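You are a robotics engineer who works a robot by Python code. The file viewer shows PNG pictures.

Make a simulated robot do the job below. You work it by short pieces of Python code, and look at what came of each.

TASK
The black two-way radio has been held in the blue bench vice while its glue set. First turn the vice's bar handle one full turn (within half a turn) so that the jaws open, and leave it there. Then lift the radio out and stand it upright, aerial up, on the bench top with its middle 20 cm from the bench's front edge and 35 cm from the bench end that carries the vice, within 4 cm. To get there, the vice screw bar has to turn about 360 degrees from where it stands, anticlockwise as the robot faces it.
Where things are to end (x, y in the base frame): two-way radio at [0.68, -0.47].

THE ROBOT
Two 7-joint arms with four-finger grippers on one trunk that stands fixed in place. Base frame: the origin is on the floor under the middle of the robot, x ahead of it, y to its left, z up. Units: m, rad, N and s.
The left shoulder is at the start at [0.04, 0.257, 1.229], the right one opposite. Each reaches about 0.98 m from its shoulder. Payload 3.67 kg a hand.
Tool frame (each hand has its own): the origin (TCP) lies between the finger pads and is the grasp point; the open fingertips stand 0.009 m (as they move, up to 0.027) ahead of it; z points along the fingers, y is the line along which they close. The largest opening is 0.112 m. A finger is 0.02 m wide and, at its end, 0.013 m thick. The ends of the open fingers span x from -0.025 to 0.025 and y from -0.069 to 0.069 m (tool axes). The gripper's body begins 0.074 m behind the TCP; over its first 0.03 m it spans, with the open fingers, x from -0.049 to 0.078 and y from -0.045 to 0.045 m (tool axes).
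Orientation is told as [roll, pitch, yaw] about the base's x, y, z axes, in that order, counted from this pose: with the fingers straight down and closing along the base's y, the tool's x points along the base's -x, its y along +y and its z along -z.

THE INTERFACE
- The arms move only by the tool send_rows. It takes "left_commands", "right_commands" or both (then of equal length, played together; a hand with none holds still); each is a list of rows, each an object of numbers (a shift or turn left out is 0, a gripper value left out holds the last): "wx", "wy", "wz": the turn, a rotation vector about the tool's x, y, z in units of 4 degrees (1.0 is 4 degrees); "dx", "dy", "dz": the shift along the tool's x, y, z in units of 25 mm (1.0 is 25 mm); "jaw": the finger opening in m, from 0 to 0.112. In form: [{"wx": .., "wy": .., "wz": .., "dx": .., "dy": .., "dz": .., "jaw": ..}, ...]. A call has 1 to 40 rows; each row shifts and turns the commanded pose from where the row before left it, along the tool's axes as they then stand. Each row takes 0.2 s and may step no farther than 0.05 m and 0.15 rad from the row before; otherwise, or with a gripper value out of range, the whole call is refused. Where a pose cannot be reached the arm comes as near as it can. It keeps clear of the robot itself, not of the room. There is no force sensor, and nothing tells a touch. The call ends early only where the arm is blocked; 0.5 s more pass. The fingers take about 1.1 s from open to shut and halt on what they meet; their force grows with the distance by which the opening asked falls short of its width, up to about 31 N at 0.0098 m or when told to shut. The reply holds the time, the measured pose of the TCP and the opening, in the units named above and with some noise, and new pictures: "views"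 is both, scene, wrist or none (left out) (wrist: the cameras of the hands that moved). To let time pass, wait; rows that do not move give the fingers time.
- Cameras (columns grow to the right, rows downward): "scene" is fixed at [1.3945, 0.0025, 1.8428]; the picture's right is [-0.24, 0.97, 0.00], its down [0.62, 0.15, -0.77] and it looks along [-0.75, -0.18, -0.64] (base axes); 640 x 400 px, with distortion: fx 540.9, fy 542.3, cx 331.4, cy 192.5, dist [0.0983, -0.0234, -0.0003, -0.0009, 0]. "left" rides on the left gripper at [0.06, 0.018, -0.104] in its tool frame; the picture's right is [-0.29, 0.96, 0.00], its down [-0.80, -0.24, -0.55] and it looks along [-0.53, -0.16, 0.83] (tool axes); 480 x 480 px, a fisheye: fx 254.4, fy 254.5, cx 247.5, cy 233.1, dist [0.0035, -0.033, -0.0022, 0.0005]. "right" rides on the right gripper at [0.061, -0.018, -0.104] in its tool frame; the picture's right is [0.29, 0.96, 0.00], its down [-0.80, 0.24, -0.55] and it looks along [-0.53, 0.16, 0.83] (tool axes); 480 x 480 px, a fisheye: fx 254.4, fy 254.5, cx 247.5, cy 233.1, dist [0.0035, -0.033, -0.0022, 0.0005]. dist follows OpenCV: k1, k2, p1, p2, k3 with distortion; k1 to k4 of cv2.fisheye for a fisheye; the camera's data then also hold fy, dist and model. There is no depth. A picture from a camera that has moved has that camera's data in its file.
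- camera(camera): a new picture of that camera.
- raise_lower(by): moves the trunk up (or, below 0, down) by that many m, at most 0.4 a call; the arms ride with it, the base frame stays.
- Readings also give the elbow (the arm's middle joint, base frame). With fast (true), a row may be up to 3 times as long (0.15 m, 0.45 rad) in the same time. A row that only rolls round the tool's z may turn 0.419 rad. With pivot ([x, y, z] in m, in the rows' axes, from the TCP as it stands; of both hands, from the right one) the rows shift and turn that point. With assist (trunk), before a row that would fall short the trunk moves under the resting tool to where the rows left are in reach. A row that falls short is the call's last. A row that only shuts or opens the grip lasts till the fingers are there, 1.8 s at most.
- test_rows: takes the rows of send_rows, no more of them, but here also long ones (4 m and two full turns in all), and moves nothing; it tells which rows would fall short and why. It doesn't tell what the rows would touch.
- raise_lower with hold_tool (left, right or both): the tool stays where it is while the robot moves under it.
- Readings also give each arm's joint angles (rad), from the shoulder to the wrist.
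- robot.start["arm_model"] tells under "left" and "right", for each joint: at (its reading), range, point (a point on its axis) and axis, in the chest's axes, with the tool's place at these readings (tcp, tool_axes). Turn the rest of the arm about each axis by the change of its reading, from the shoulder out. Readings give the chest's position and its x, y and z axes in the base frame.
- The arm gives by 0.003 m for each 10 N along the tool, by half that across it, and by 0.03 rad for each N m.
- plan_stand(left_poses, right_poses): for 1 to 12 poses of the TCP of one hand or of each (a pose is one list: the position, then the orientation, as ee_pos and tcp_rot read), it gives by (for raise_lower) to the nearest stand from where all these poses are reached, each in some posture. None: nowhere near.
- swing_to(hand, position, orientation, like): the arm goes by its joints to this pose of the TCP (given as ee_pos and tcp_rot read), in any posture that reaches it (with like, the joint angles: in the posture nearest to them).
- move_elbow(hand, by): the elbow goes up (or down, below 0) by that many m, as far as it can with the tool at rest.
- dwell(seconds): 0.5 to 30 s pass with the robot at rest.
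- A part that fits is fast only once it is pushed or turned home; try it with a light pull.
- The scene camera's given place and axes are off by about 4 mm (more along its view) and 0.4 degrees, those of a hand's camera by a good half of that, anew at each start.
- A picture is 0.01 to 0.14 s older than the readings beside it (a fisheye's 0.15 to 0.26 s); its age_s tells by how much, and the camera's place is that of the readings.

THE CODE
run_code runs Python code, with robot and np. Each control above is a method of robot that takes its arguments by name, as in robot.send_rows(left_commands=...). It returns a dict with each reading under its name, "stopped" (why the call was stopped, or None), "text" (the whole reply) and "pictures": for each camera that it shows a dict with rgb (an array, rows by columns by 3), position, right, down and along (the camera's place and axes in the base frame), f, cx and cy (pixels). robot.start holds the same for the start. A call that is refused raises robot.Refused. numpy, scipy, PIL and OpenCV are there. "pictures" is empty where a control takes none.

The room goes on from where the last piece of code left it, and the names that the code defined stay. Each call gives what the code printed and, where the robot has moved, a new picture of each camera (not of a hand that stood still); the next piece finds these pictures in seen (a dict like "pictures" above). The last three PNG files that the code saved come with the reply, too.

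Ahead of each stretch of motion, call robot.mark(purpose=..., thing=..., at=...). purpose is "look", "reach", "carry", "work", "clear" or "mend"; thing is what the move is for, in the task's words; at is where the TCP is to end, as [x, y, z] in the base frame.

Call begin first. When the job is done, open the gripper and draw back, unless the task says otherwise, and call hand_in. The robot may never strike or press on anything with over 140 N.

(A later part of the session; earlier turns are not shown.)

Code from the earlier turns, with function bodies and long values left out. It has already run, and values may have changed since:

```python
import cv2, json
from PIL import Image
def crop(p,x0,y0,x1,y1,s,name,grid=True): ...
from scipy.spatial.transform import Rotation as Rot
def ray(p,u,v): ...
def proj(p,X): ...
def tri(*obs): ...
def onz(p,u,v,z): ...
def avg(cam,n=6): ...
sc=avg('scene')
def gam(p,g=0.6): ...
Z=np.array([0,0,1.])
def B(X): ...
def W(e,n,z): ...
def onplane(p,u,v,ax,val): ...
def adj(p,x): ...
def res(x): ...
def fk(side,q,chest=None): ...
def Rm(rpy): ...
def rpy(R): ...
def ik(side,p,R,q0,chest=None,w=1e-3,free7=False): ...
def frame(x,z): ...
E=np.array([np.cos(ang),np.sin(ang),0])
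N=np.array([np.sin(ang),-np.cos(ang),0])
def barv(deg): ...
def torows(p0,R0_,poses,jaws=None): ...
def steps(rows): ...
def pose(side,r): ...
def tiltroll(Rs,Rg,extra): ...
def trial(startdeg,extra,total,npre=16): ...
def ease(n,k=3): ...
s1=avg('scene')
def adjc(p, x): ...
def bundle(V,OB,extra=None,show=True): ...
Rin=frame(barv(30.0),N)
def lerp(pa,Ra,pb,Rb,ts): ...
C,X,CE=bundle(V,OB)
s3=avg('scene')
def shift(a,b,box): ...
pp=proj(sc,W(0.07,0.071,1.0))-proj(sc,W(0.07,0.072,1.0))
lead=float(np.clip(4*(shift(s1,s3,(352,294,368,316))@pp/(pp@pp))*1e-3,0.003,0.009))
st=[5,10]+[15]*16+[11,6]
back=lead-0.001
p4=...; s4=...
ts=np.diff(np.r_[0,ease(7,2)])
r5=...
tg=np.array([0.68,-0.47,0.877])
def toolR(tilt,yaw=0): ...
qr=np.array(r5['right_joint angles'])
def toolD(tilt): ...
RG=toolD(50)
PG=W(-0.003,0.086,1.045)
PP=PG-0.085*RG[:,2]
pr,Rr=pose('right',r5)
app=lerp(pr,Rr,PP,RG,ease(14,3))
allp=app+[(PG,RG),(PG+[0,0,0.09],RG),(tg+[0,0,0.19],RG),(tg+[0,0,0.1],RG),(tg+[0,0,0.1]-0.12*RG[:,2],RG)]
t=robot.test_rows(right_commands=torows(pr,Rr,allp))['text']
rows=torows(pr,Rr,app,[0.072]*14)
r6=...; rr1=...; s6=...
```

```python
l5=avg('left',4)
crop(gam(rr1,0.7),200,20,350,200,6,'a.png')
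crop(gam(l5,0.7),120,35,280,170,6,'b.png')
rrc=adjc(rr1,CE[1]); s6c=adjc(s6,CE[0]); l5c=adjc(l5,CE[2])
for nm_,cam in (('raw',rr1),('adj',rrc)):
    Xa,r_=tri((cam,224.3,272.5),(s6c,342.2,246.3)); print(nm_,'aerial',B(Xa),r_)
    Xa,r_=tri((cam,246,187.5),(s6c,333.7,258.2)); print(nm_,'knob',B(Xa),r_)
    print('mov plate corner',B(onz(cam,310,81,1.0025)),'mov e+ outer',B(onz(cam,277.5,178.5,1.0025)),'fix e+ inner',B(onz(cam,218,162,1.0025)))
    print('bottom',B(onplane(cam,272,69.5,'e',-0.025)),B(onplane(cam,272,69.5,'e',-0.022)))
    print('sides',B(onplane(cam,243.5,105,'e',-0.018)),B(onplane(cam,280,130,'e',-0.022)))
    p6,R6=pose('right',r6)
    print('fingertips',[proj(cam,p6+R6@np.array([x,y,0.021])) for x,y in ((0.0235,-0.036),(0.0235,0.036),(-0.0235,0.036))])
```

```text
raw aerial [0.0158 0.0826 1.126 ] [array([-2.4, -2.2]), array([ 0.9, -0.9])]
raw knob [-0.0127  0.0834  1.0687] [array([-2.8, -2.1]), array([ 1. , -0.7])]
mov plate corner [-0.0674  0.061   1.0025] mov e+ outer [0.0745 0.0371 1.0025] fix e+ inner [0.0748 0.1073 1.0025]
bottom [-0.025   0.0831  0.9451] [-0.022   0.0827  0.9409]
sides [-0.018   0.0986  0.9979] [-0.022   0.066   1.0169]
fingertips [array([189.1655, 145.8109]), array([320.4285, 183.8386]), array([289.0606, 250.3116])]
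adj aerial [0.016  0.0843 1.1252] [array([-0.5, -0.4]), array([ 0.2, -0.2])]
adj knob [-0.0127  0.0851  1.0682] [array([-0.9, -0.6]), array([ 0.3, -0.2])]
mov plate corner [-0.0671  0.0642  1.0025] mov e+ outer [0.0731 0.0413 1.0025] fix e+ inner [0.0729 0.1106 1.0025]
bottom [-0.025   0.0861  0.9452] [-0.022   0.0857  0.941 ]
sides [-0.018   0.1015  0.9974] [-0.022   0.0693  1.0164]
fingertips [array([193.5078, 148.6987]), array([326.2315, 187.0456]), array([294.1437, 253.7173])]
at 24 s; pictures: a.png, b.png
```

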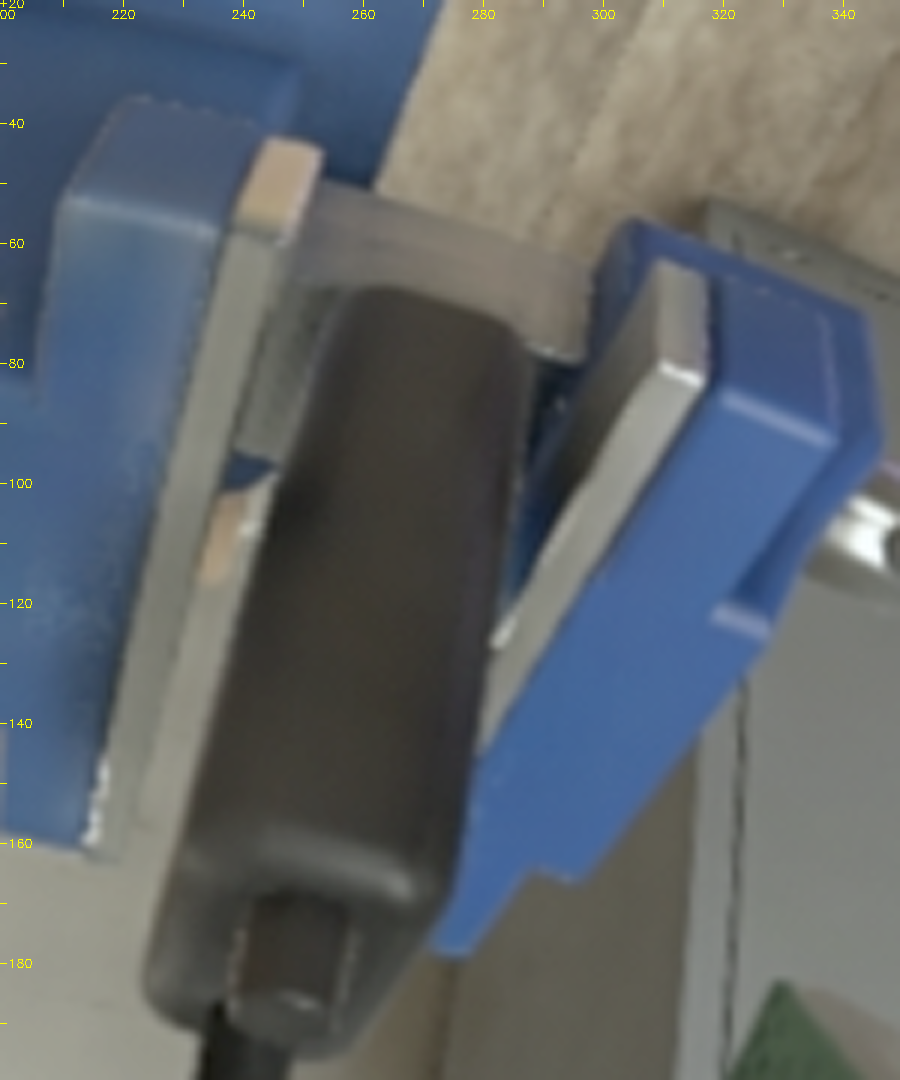

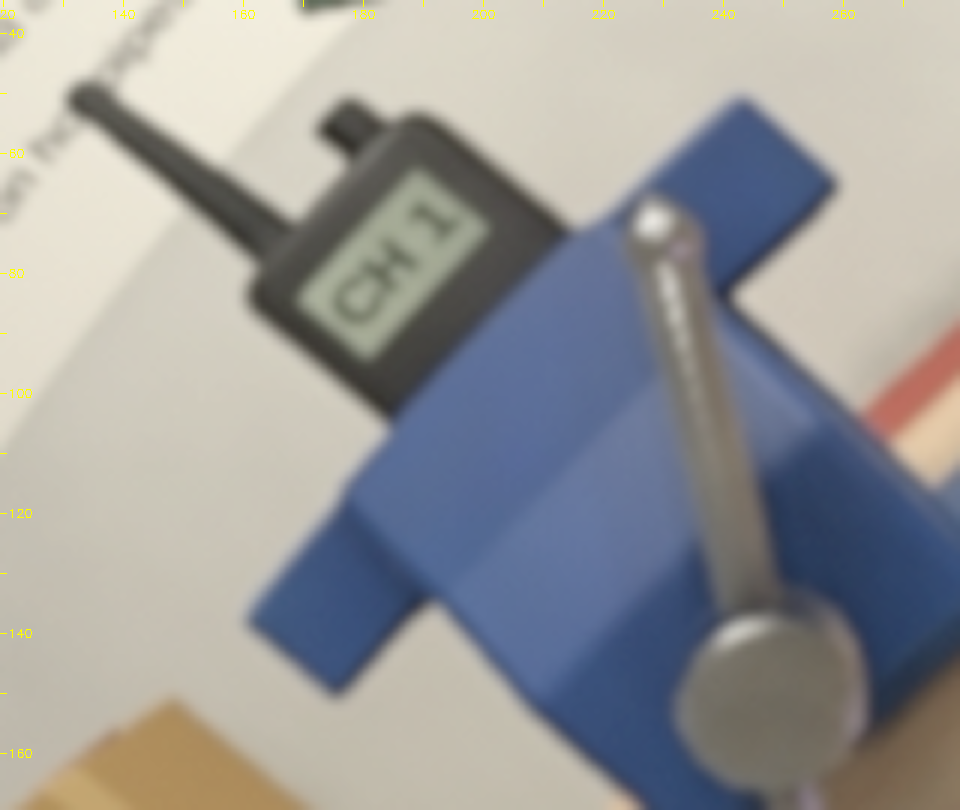

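```python
PG=W(-0.003,0.0855,1.045)
rows=torows(p6,R6,lerp(p6,R6,PG,RG,ease(7,2)),[0.062]*7)
r7=robot.send_rows(right_commands=rows); p7,R7=pose('right',r7); print(B(p7),np.degrees(Rot.from_matrix(RG.T@R7).as_rotvec()),r7['stopped'])
if r7['stopped'] is None and np.linalg.norm(p7-PG)<0.004:
    r8=robot.send_rows(right_commands=[dict(jaw=0.0)]); p8,R8=pose('right',r8); print(r8['text']); print(B(p8),np.degrees(Rot.from_matrix(RG.T@R8).as_rotvec()))
l8=avg('left',4); s8=avg('scene',4); rr8=avg('right',4)
crop(gam(l8,0.7),110,10,280,170,5,'a.png')
crop(gam(s8,0.75),280,220,400,338,8,'b.png')
crop(gam(rr8,0.7),150,40,370,340,3,'c.png')
```

```text
[-0.0034  0.0856  1.0458] [ 0.0993  0.1789 -0.2243] None
t: 26.7
left_ee_pos: [0.5183, 0.0032, 0.9261]
left_tcp_rot: [-1.575, 1.076, 0.776]
left_finger_gap: 0.0596
left_joint angles: [-0.106, 0.445, -0.517, 2.044, 1.18, -0.201, 1.805]
left_elbow: [0.0315, 0.395, 0.903]
right_ee_pos: [0.6768, -0.1627, 1.0462]
right_tcp_rot: [-0.005, -0.695, 0.787]
right_finger_gap: 0.0338
right_joint angles: [-0.946, 2.381, 0.742, 1.754, 2.044, -0.466, -0.117]
right_elbow: [0.2714, -0.4826, 1.3665]
right joints allow a turn about the tool's z of: [3.491, -2.967]
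trunk travel left (down, up): [-0.35, 0.164]
chest position: [0.0047, 0.0002, 1.2277]
chest axes: [[1.0, 0.0, -0.0036], [0.0, 1.0, 0.0005], [0.0036, -0.0005, 1.0]]
[-0.0029  0.0855  1.0462] [ 0.0993  0.1789 -0.2243]
at 27 s; pictures: scene, right, a.png, b.png, c.png
```

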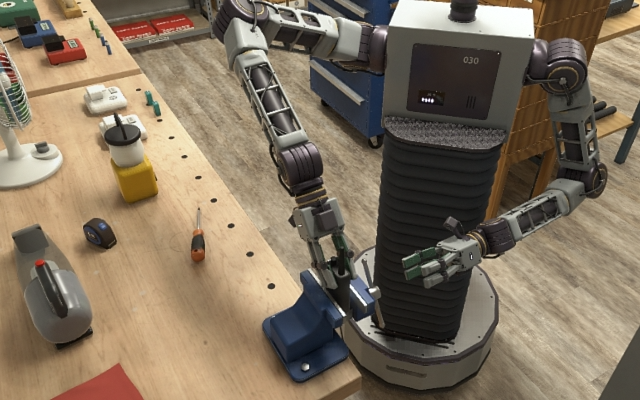

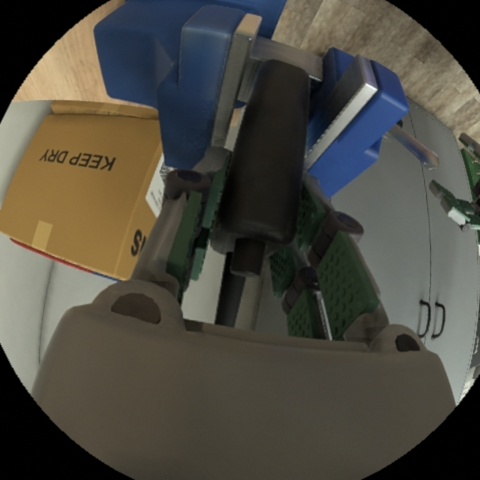

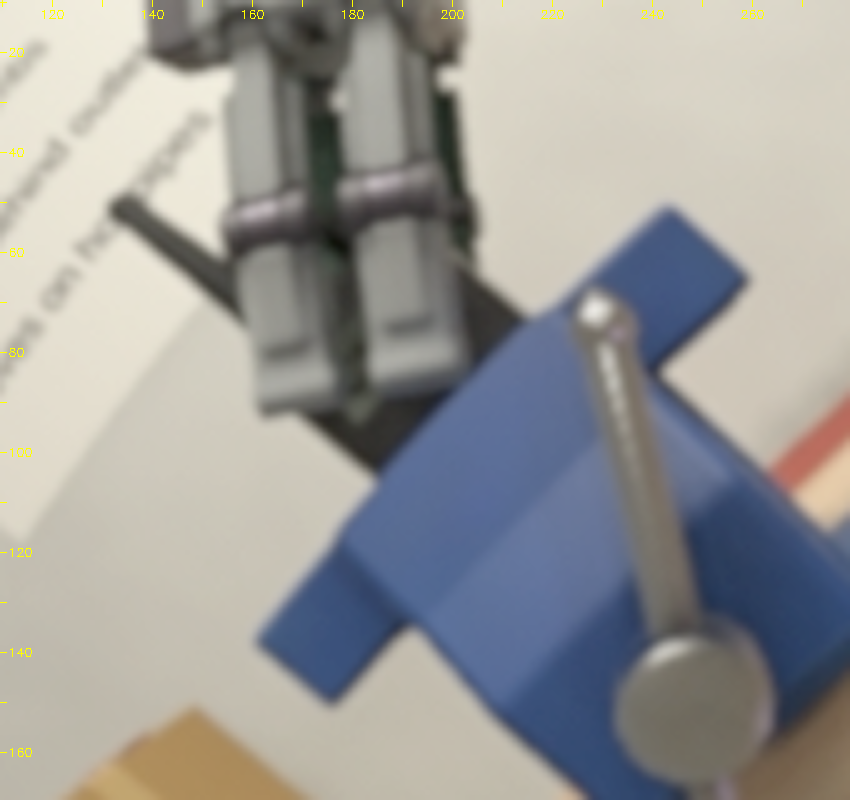

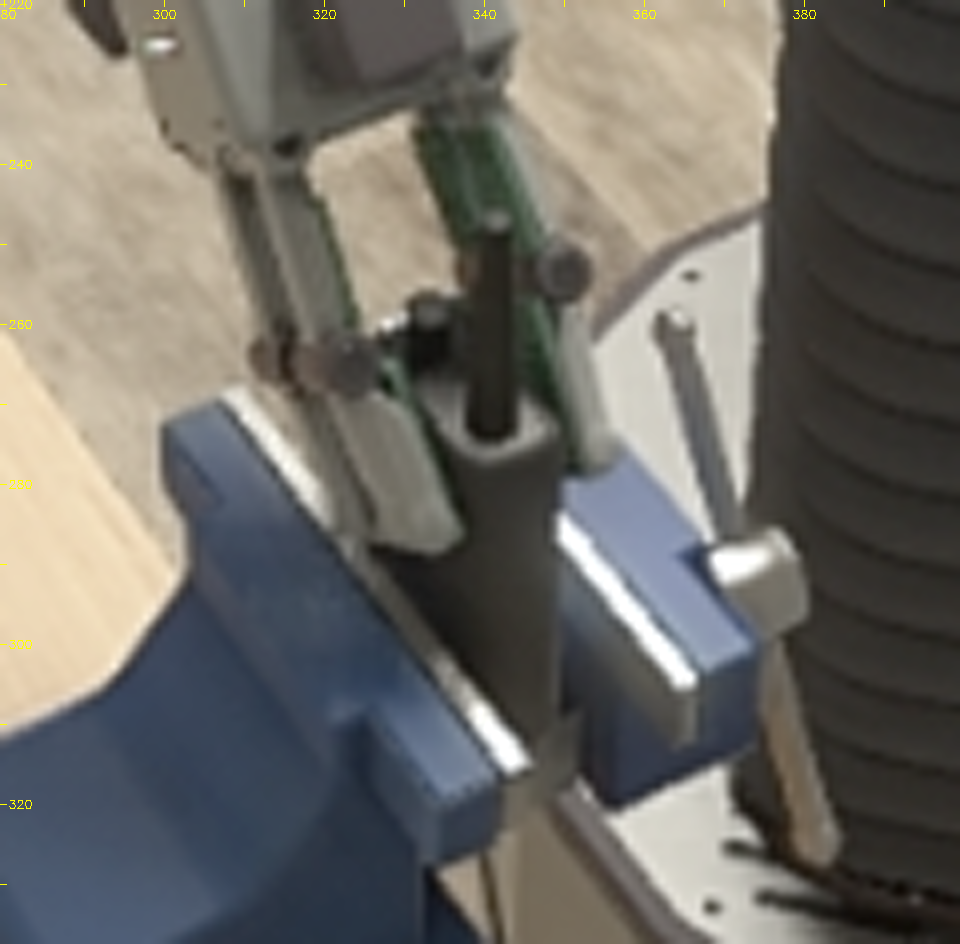

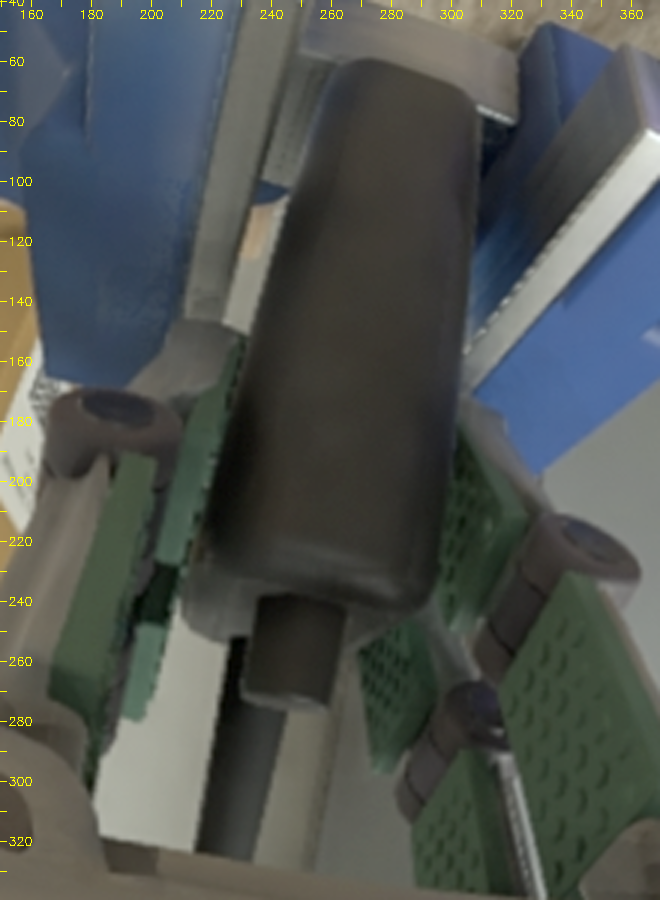

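```python
from scipy.interpolate import splprep,splev
b8=B(p8); bt=B(tg)+[-0.005,0,0]
def bez(Pc,n=60):
    Pc=np.array(Pc,float); out=[]
    for t in np.linspace(0,1,n):
        q=Pc.copy()
        while len(q)>1: q=(1-t)*q[:-1]+t*q[1:]
        out.append(q[0])
    return np.array(out)
a0=b8; a1=b8+[0,0.002,0.015]; a2=b8+[0,0.002,0.072]; end=np.array([bt[0],bt[1],1.006])
mid=(a2+end)/2
path=np.vstack([np.linspace(a0,a1,10),np.linspace(a1,a2,20)[1:],bez([a2,a2+[0,0,0.06],[end[0],end[1],1.17],end])[1:]])
sarc=np.r_[0,np.cumsum(np.linalg.norm(np.diff(path,axis=0),axis=1))]; L=sarc[-1]
v=np.array([4,8,12,15,17,19,21,24,28,32,34,34,34,34,34,32,28,24,20,15,10,5.]); ss=np.cumsum(v)/v.sum()*L
bp=np.array([[np.interp(s_,sarc,path[:,k]) for k in range(3)] for s_ in ss]); print(L); print(np.c_[bp,bp[:,2]-0.105])
poses=[(W(*b),R8) for b in bp]
rows=torows(p8,R8,poses); print(steps(rows))
t=robot.test_rows(right_commands=rows)['text']; print(t)
if t.startswith('every'):
    robot.mark(purpose='carry',thing='two-way radio',at=[float(x) for x in W(bt[0],bt[1],0.982)])
    r9=robot.send_rows(right_commands=rows); p9,R9=pose('right',r9); print(r9['text']); print(B(p9),np.degrees(Rot.from_matrix(R8.T@R9).as_rotvec()))
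    l9=avg('left',4); s9=avg('scene',4); rr9=avg('right',4)
    crop(gam(l9,0.7),280,0,400,100,8,'a.png')
    crop(gam(s9,0.75),150,190,270,320,8,'b.png')
    crop(gam(rr9,0.7),150,20,370,340,3,'c.png')
```

```text
0.46781420793910733
[[-0.0029  0.086   1.05    0.945 ]
 [-0.0029  0.087   1.0577  0.9527]
 [-0.0029  0.0875  1.0693  0.9643]
 [-0.0029  0.0875  1.0838  0.9788]
 [-0.0029  0.0875  1.1002  0.9952]
 [-0.0029  0.0875  1.1186  1.0136]
 [-0.0101  0.0947  1.1352  1.0302]
 [-0.025   0.1095  1.145   1.04  ]
 [-0.0437  0.1282  1.1504  1.0454]
 [-0.0656  0.1499  1.1524  1.0474]
 [-0.0888  0.1731  1.1509  1.0459]
 [-0.1119  0.196   1.1462  1.0412]
 [-0.1345  0.2185  1.1385  1.0335]
 [-0.1564  0.2403  1.1272  1.0222]
 [-0.177   0.2608  1.112   1.007 ]
 [-0.1944  0.2782  1.0933  0.9883]
 [-0.2071  0.2908  1.0731  0.9681]
 [-0.2153  0.2989  1.053   0.948 ]
 [-0.2197  0.3034  1.0347  0.9297]
 [-0.2215  0.3052  1.0205  0.9155]
 [-0.222   0.3057  1.0108  0.9058]
 [-0.2221  0.3058  1.006   0.901 ]]
(np.float64(0.03284956714671177), np.float64(0.0))
every row is in reach
t: 31.7
left_ee_pos: [0.5184, 0.0026, 0.9261]
left_tcp_rot: [-1.575, 1.076, 0.776]
left_finger_gap: 0.0596
left_joint angles: [-0.106, 0.449, -0.517, 2.046, 1.182, -0.197, 1.806]
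left_elbow: [0.0337, 0.3929, 0.9049]
right_ee_pos: [0.6757, -0.4747, 1.006]
right_tcp_rot: [-0.005, -0.694, 0.784]
right_finger_gap: 0.0338
right_joint angles: [-1.007, 1.969, 0.689, 1.391, 2.461, -0.798, -1.031]
right_elbow: [0.1818, -0.5748, 1.2901]
right joints allow a turn about the tool's z of: [4.189, -1.92]
trunk travel left (down, up): [-0.35, 0.164]
chest position: [0.005, -0.0015, 1.2275]
chest axes: [[1.0, 0.0, -0.0038], [0.0, 1.0, 0.0017], [0.0038, -0.0017, 1.0]]
[-0.2235  0.3061  1.006 ] [0.11   0.058  0.1318]
at 32 s; pictures: scene, right, a.png, b.png, c.png
```

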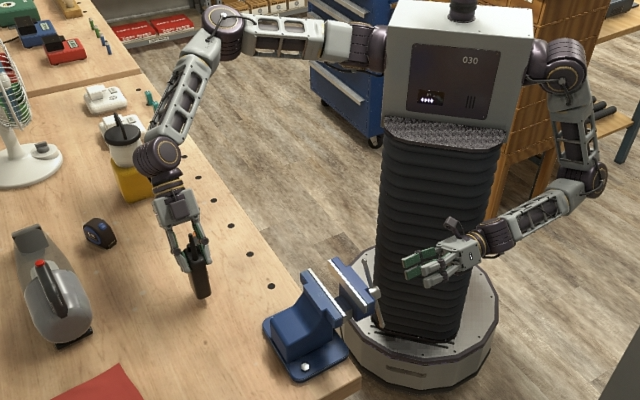

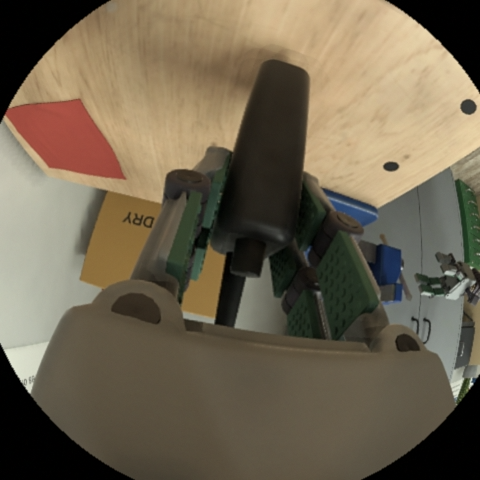

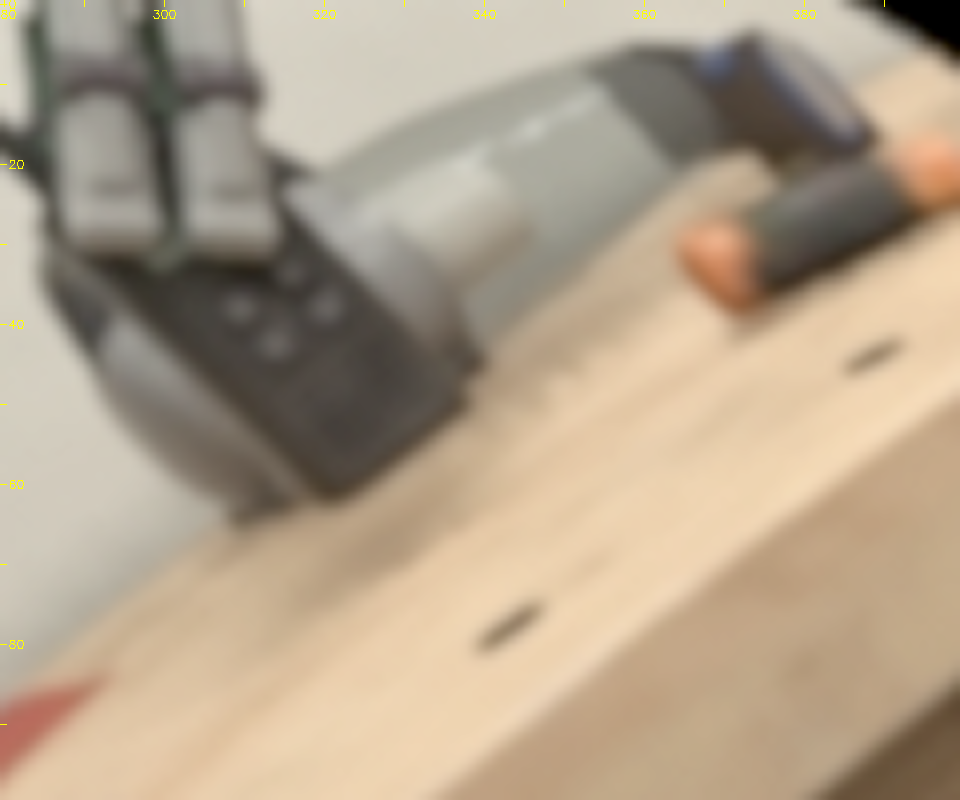

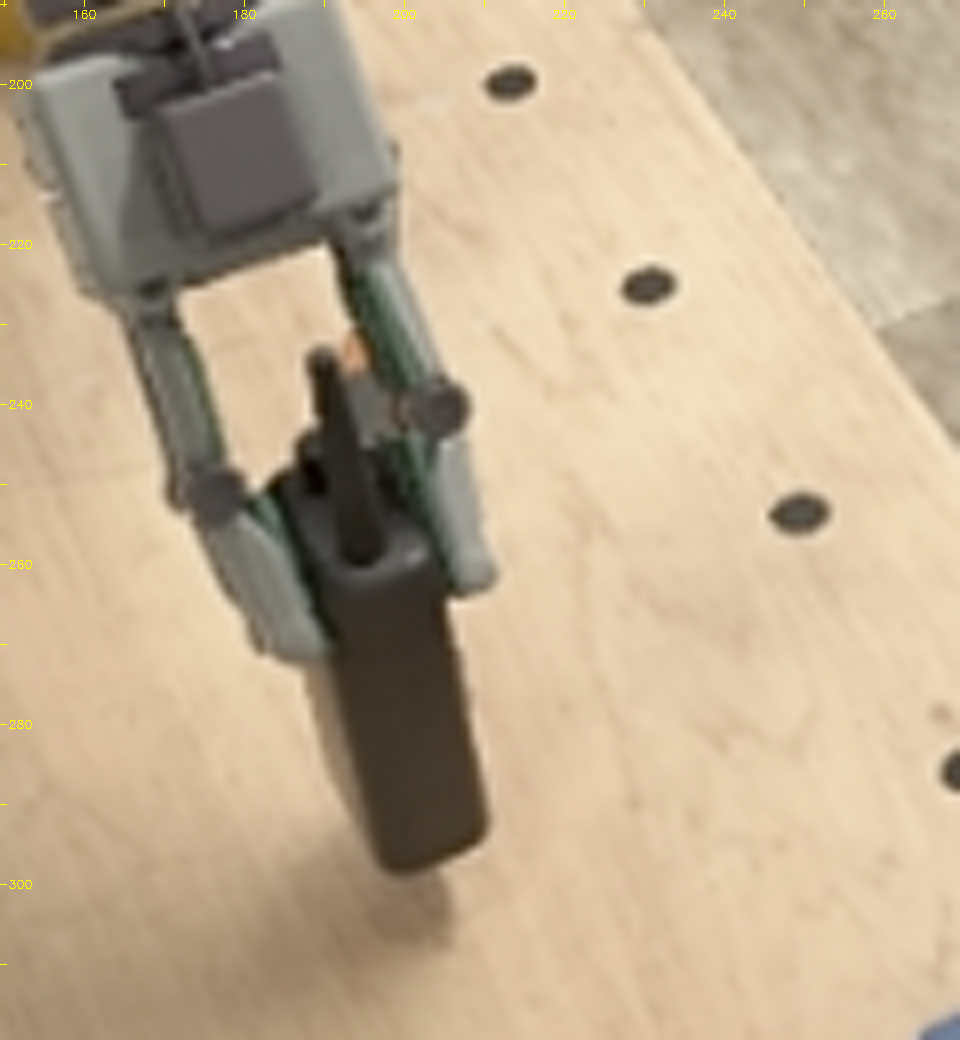

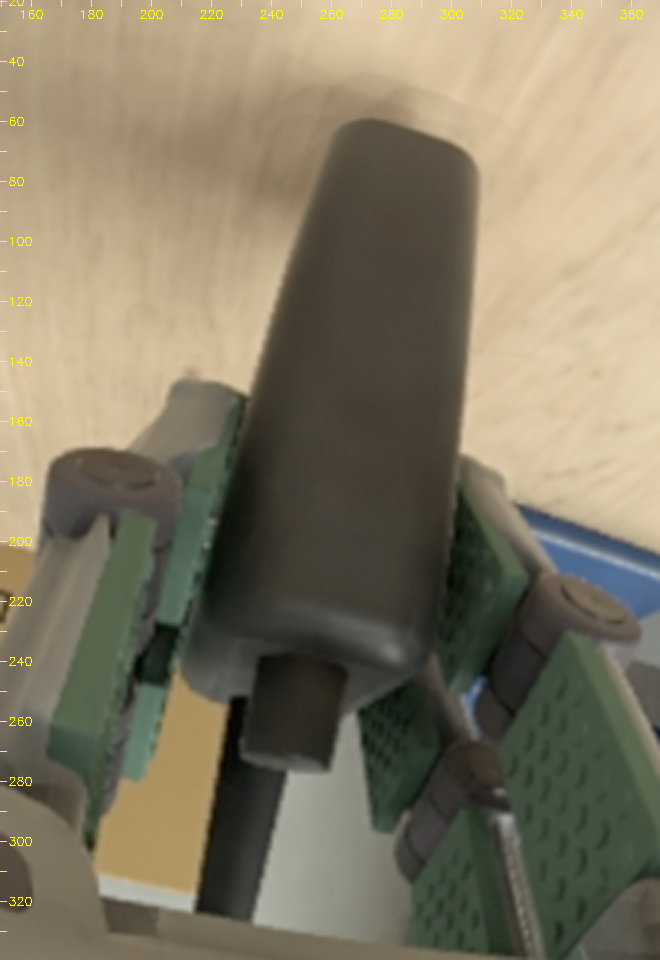

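```python
l9c=adjc(l9,CE[2]); s9c=adjc(s9,CE[0]); r9c=adjc(rr9,CE[1])
for n in (0.290,0.294): print('left bottom',B(onplane(l9c,330.3,56.5,'n',n)))
print('left holes',B(onplane(l9c,343.3,78,'n',0.1615)),B(onplane(l9c,388.5,44,'n',0.1615)))
def blob(p,u,v,r=12):
    g=cv2.cvtColor(p['rgb'],cv2.COLOR_RGB2GRAY).astype(float); u,v=int(u),int(v)
    x0,x1=max(u-r,0),min(u+r+1,g.shape[1]); w=g[v-r:v+r+1,x0:x1]; m=w<(w.min()+np.median(w))/2; ys,xs=np.nonzero(m); return xs.mean()+x0,ys.mean()+v-r
h0=blob(rr9,391,166); print(h0)
for nm_,cam in (('raw',rr9),('adj',r9c)):
    Xa,r_=tri((cam,*h0),(s9c,*blob(s9,270.5,285.3,8)),(l9c,343.3,78)); print(nm_,B(Xa),r_)
for e in (-0.2465,-0.2435): print('right bottom',B(onplane(r9c,287,63,'e',e)))
for e in (-0.1915,-0.1945): print('scene bottom',B(onplane(s9c,204.5,297.5,'e',e)))
print('two-view bottom', B(tri((adjc(rr1,CE[1]),272,69.5),(adjc(rr8,CE[1]),287,63))[0]))
print('aerial',B(tri((s9c,189.6,234.3),(l9c,*proj(l9c,W(-0.2045,0.306,1.085))))[0]),proj(s9c,W(-0.2045,0.306,1.085)))
```

```text
left bottom [-0.2156  0.29    0.9065]
left bottom [-0.2169  0.294   0.906 ]
left holes [-0.1677  0.1615  0.8809] [-0.2868  0.1615  0.8819]
(np.float64(390.6034482758621), np.float64(165.97413793103448))
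raw [-0.1678  0.1601  0.8804] [array([-2.1, -0.5]), array([ 0.4, -0.9]), array([0.5, 0.2])]
adj [-0.1673  0.1618  0.8801] [array([-0.2,  0.2]), array([-0.1, -0.4]), array([0.1, 0.5])]
right bottom [-0.2465  0.3075  0.9051]
right bottom [-0.2435  0.3069  0.9004]
scene bottom [-0.1915  0.3097  0.9035]
scene bottom [-0.1945  0.3091  0.9   ]
two-view bottom [-0.024   0.086   0.9437]
aerial [-0.2048  0.3092  1.0849] [191.1902 233.336 ]
at 32 s; pictures: none, as the robot has not moved
```

```python
pe=W(bt[0],bt[1],p9[2]-0.026)
ts=np.cumsum([5,7,6,4,2.5,1.5])/26
rows=torows(p9,R9,lerp(p9,R9,pe,R9,ts))
r10=robot.send_rows(right_commands=rows); p10,R10=pose('right',r10); print(r10['stopped'],B(p10),B(pe),np.degrees(Rot.from_matrix(R9.T@R10).as_rotvec()),r10['right_finger_gap'])
l10=avg('left',4); s10=avg('scene',4); rr10=avg('right',4)
print('radio shift in hand view',shift(rr9,rr10,(225,215,300,285)))
print('left view shift: radio',shift(l9,l9,(300,30,330,55)))
crop(gam(l10,0.7),280,0,400,100,8,'a.png')
crop(gam(s10,0.75),150,200,270,330,8,'b.png')
crop(gam(rr10,0.7),150,20,370,340,3,'c.png')
```

```text
None [-0.222   0.3051  0.9851] [-0.2221  0.3058  0.98  ] [-0.0528 -0.1153 -0.1314] 0.0338
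radio shift in hand view [-0.0401  0.0659]
left view shift: radio [0. 0.]
at 33 s; pictures: scene, right, a.png, b.png, c.png
```

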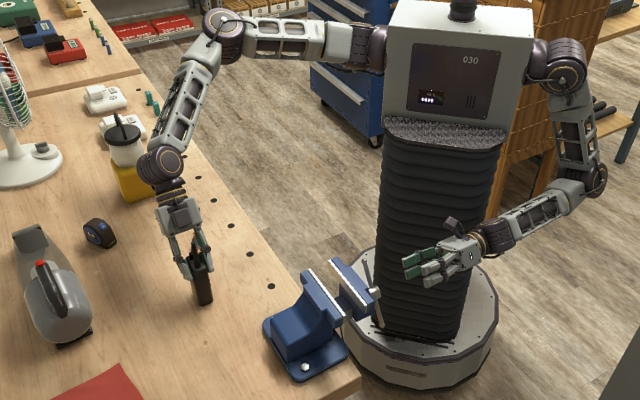

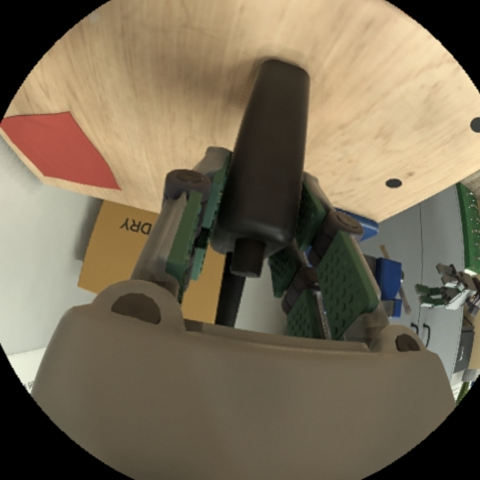

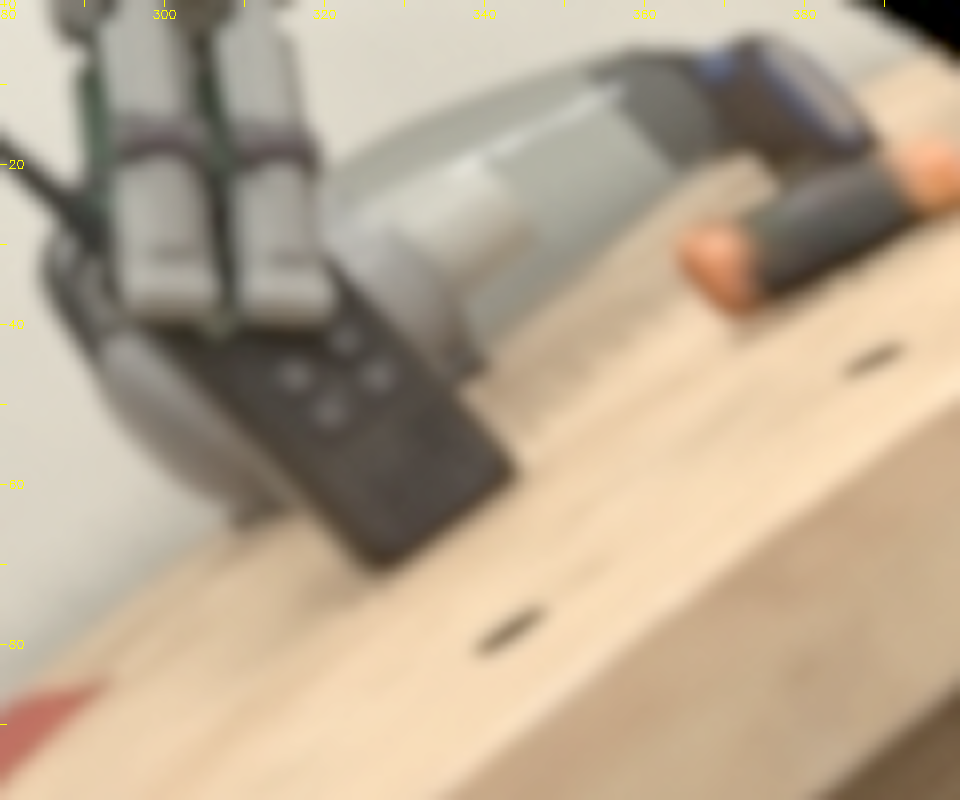

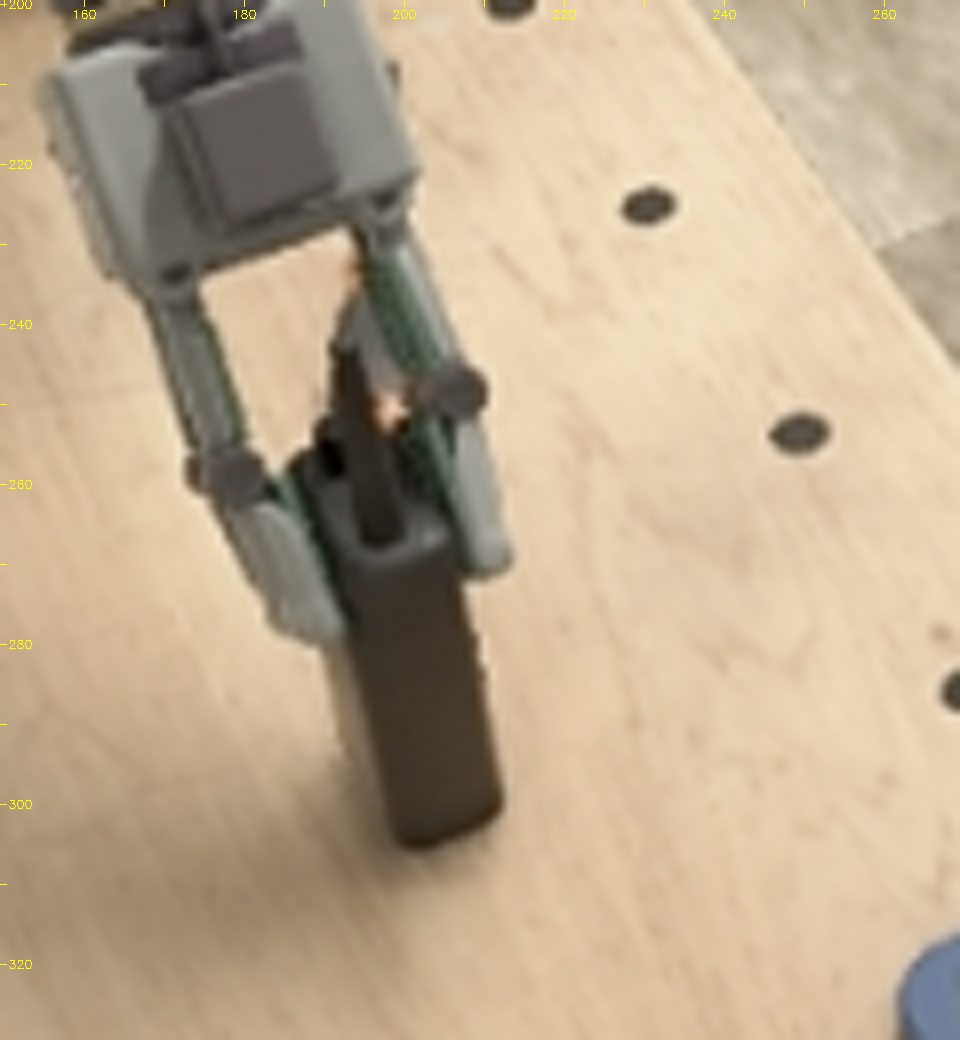

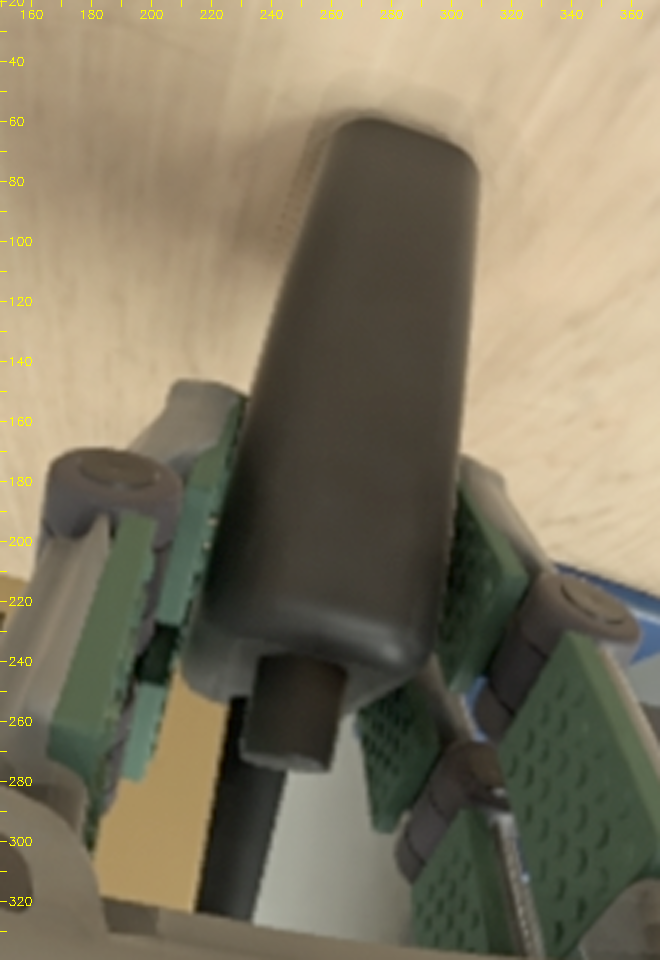

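```python
for i in range(3):
    c=robot.camera(camera='right'); print(c['text'][:400].replace('\n',' | ')); print(B(c['pictures']['right']['position']))
print(B(rr9['position']),B(rr10['position']))
print(r10['text'])
print('bottom shift',shift(rr9,rr10,(262,56,308,85)))
l10c=adjc(l10,CE[2]); s10c=adjc(s10,CE[0])
print(B(onplane(l10c,336.3,65.2,'n',0.292)),B(onplane(s10c,206.5,304.3,'e',-0.193)))
crop(gam(rr10,0.9),230,30,330,130,9,'a.png')
crop(gam(s10,0.9),180,280,230,325,16,'b.png')
```

```text
taken
[-0.3337  0.3227  1.0245]
taken
[-0.3337  0.3227  1.0245]
taken
[-0.3337  0.3227  1.0245]
[-0.3364  0.323   1.0462] [-0.3337  0.3227  1.0245]
t: 33.3
left_ee_pos: [0.518, 0.0027, 0.9263]
left_tcp_rot: [-1.576, 1.075, 0.774]
left_finger_gap: 0.0596
left_joint angles: [-0.105, 0.449, -0.518, 2.044, 1.182, -0.197, 1.806]
left_elbow: [0.0345, 0.3936, 0.9035]
right_ee_pos: [0.6761, -0.4729, 0.9851]
right_tcp_rot: [-0.006, -0.696, 0.787]
right_finger_gap: 0.0338
right_joint angles: [-1.066, 1.981, 0.703, 1.377, 2.487, -0.761, -1.068]
right_elbow: [0.1894, -0.5708, 1.2815]
right joints allow a turn about the tool's z of: [4.189, -1.92]
trunk travel left (down, up): [-0.35, 0.164]
chest position: [0.0031, -0.001, 1.2285]
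chest axes: [[1.0, -0.0002, -0.0029], [0.0002, 1.0, 0.0013], [0.0029, -0.0013, 1.0]]
bottom shift [ 0.4392 -0.576 ]
[-0.2137  0.292   0.8839] [-0.193   0.3082  0.8779]
at 33 s; pictures: a.png, b.png
```

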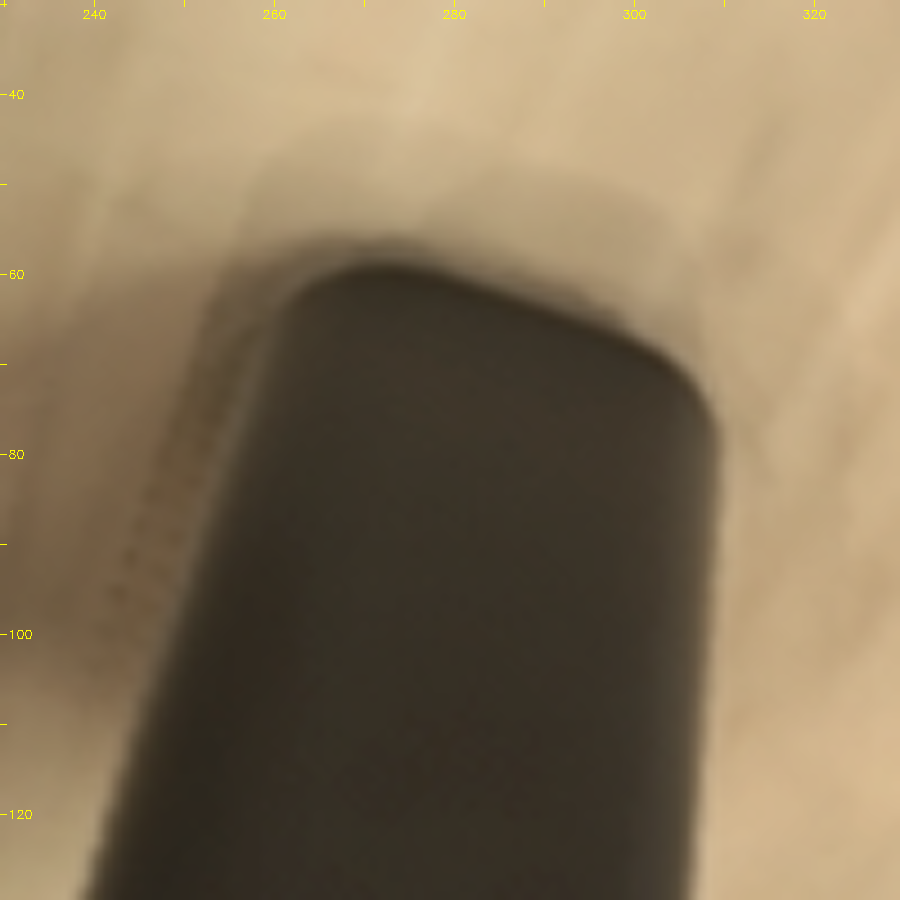

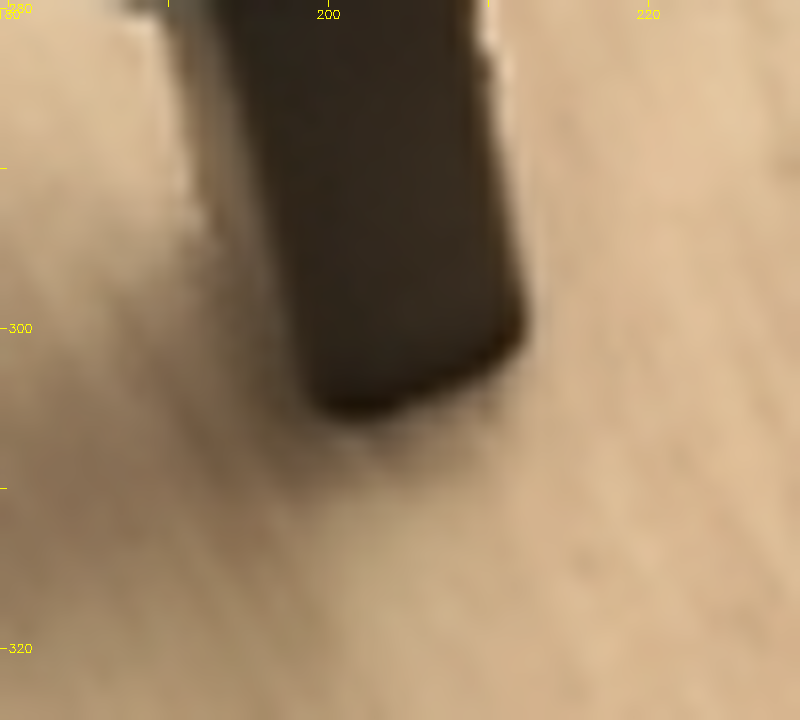

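```python
robot.mark(purpose='clear',thing='two-way radio',at=[float(x) for x in p10-0.13*R10[:,2]])
up=R10.T@np.array([0,0,0.0035])/0.025
rows=[dict(dx=float(up[0]),dy=float(up[1]),dz=float(up[2])),dict(jaw=0.08)]+[dict(dz=-0.13*t/0.025) for t in np.diff(np.r_[0,ease(8,3)])]
t=robot.test_rows(right_commands=rows)['text']; print(t)
if t.startswith('every'):
    r11=robot.send_rows(right_commands=rows); print(r11['text'])
l11=avg('left',4); s11=avg('scene',4); rr11=avg('right',4)
crop(gam(l11,0.7),120,0,400,240,3.5,'a.png')
crop(gam(s11,0.75),150,200,400,400,4,'b.png')
crop(gam(rr11,0.7),150,20,370,340,3,'c.png')
```

```text
every row is in reach
t: 36.1
left_ee_pos: [0.5184, 0.0026, 0.9262]
left_tcp_rot: [-1.576, 1.075, 0.774]
left_finger_gap: 0.0596
left_joint angles: [-0.105, 0.449, -0.518, 2.044, 1.183, -0.197, 1.805]
left_elbow: [0.0337, 0.395, 0.9043]
right_ee_pos: [0.6157, -0.5324, 1.0823]
right_tcp_rot: [-0.004, -0.699, 0.786]
right_finger_gap: 0.0801
right_joint angles: [-0.721, 1.744, 0.665, 1.47, 2.248, -1.047, -0.941]
right_elbow: [0.1128, -0.5993, 1.2723]
right joints allow a turn about the tool's z of: [4.189, -2.094]
trunk travel left (down, up): [-0.35, 0.164]
chest position: [0.0045, -0.0025, 1.2267]
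chest axes: [[1.0, 0.0, -0.0032], [0.0, 1.0, 0.0018], [0.0032, -0.0018, 1.0]]
at 36 s; pictures: scene, right, a.png, b.png, c.png
```

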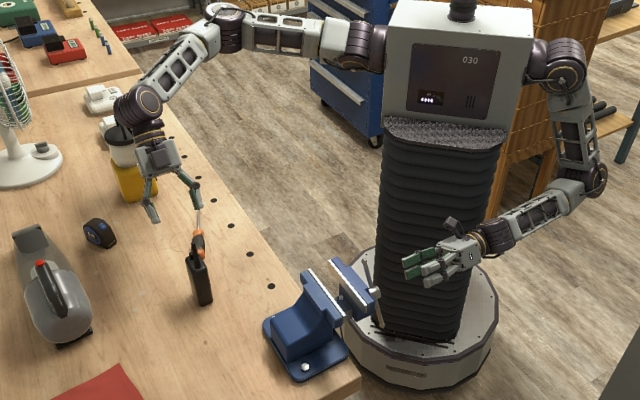

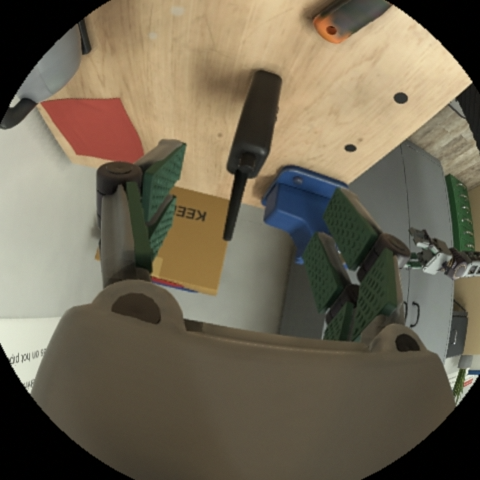

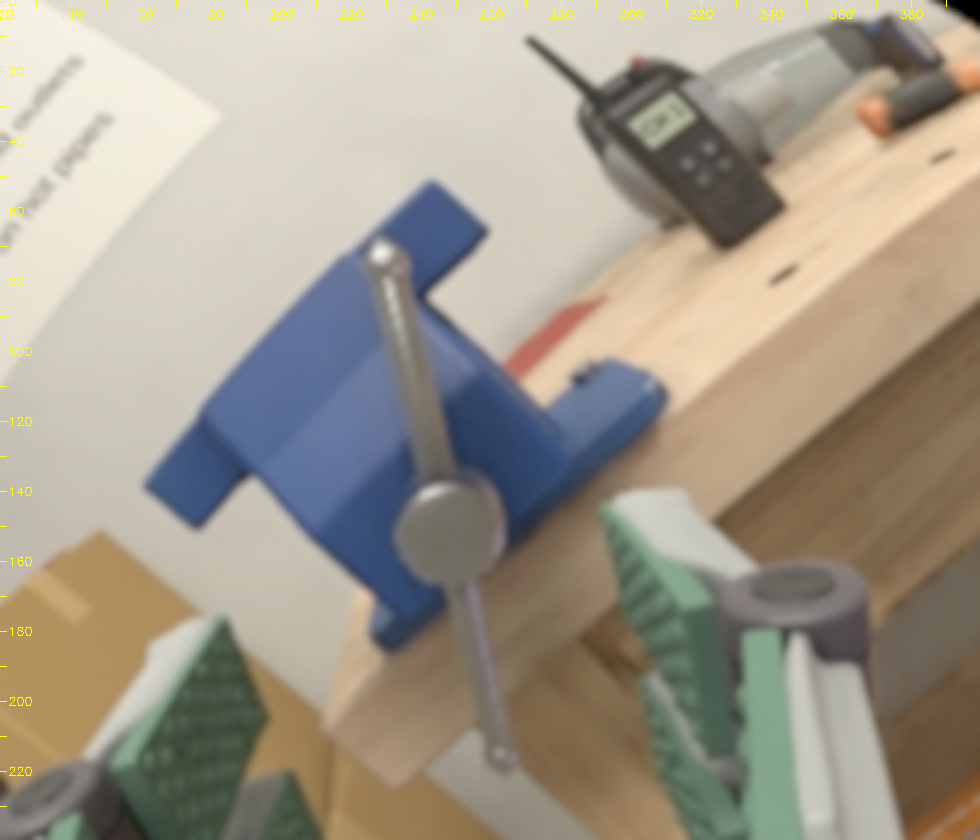

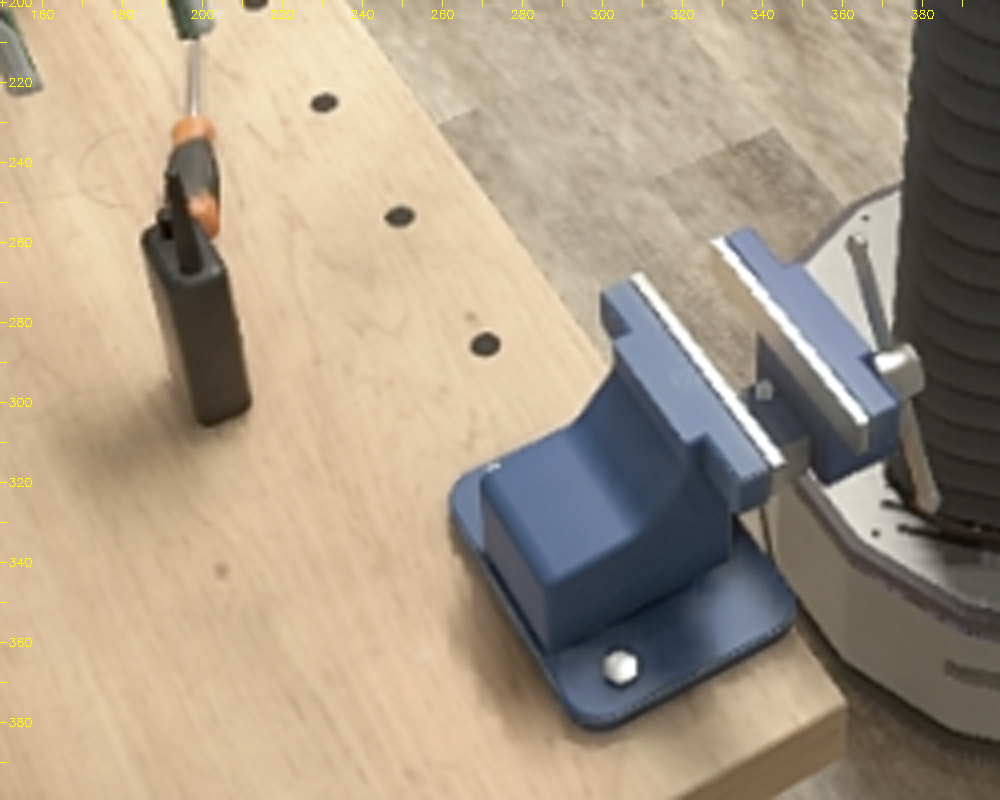

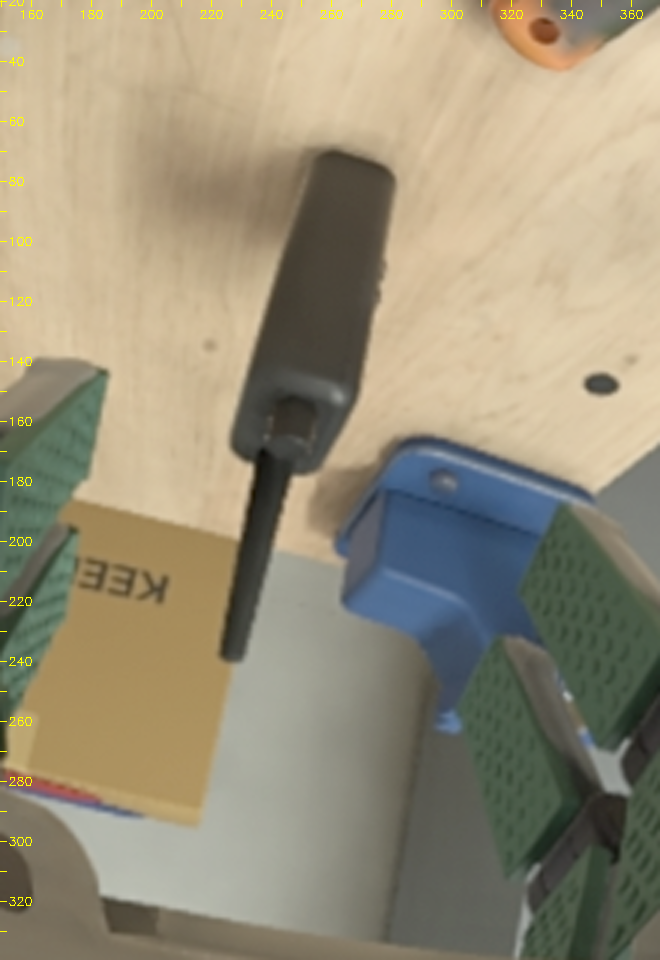

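```python
s11c=adjc(s11,CE[0]); r11c=adjc(rr11,CE[1]); l11c=adjc(l11,CE[2])
Xa,r_=tri((s11c,192.3,242.5),(r11c,227,238),(l11c,271,10.5)); print('aerial tip',Xa,B(Xa),r_)
mid=Xa-0.0145*E; print('radio middle',mid[:2],'off by',np.linalg.norm(mid[:2]-[0.68,-0.47]))
cb=B(onz(s11c,360.7,375,0.879)); print('from front edge',B(mid)[1]-cb[1],'from end',cb[0]-B(mid)[0])
a=onplane(l11c,229,73,'n',-0.0065); b=onplane(l11c,263,216,'n',-0.0065); d=a-b
print('bar now',np.degrees(np.arctan2(-d@E,d[2])),'-> turned',360-(np.degrees(np.arctan2(-d@E,d[2]))-30.1))
print('jaw opened mm',shift(s1,s11,(352,294,368,316))@pp/(pp@pp))
print('lantern shift px',shift(sc,s11,(118,185,160,205)))
both=np.hstack([sc['rgb'][:,:330],s11['rgb'][:,:330]]); Image.fromarray(cv2.resize(both,None,fx=2,fy=2)).save('a.png')
```

```text
aerial tip [ 0.6916 -0.4601  1.0629] [-0.2019  0.307   1.0629] [array([ 0.6, -0.3]), array([-1.6,  1.1]), array([0.7, 0.3])]
radio middle [ 0.6814 -0.4703] off by 0.0013860627450037924
from front edge 0.1990438145677828 from end 0.34735135985957677
bar now 32.15019360925474 -> turned 357.94980639074527
jaw opened mm 5.734175474738068
lantern shift px [ 0.0261 -0.3944]
at 36 s; pictures: a.png
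```

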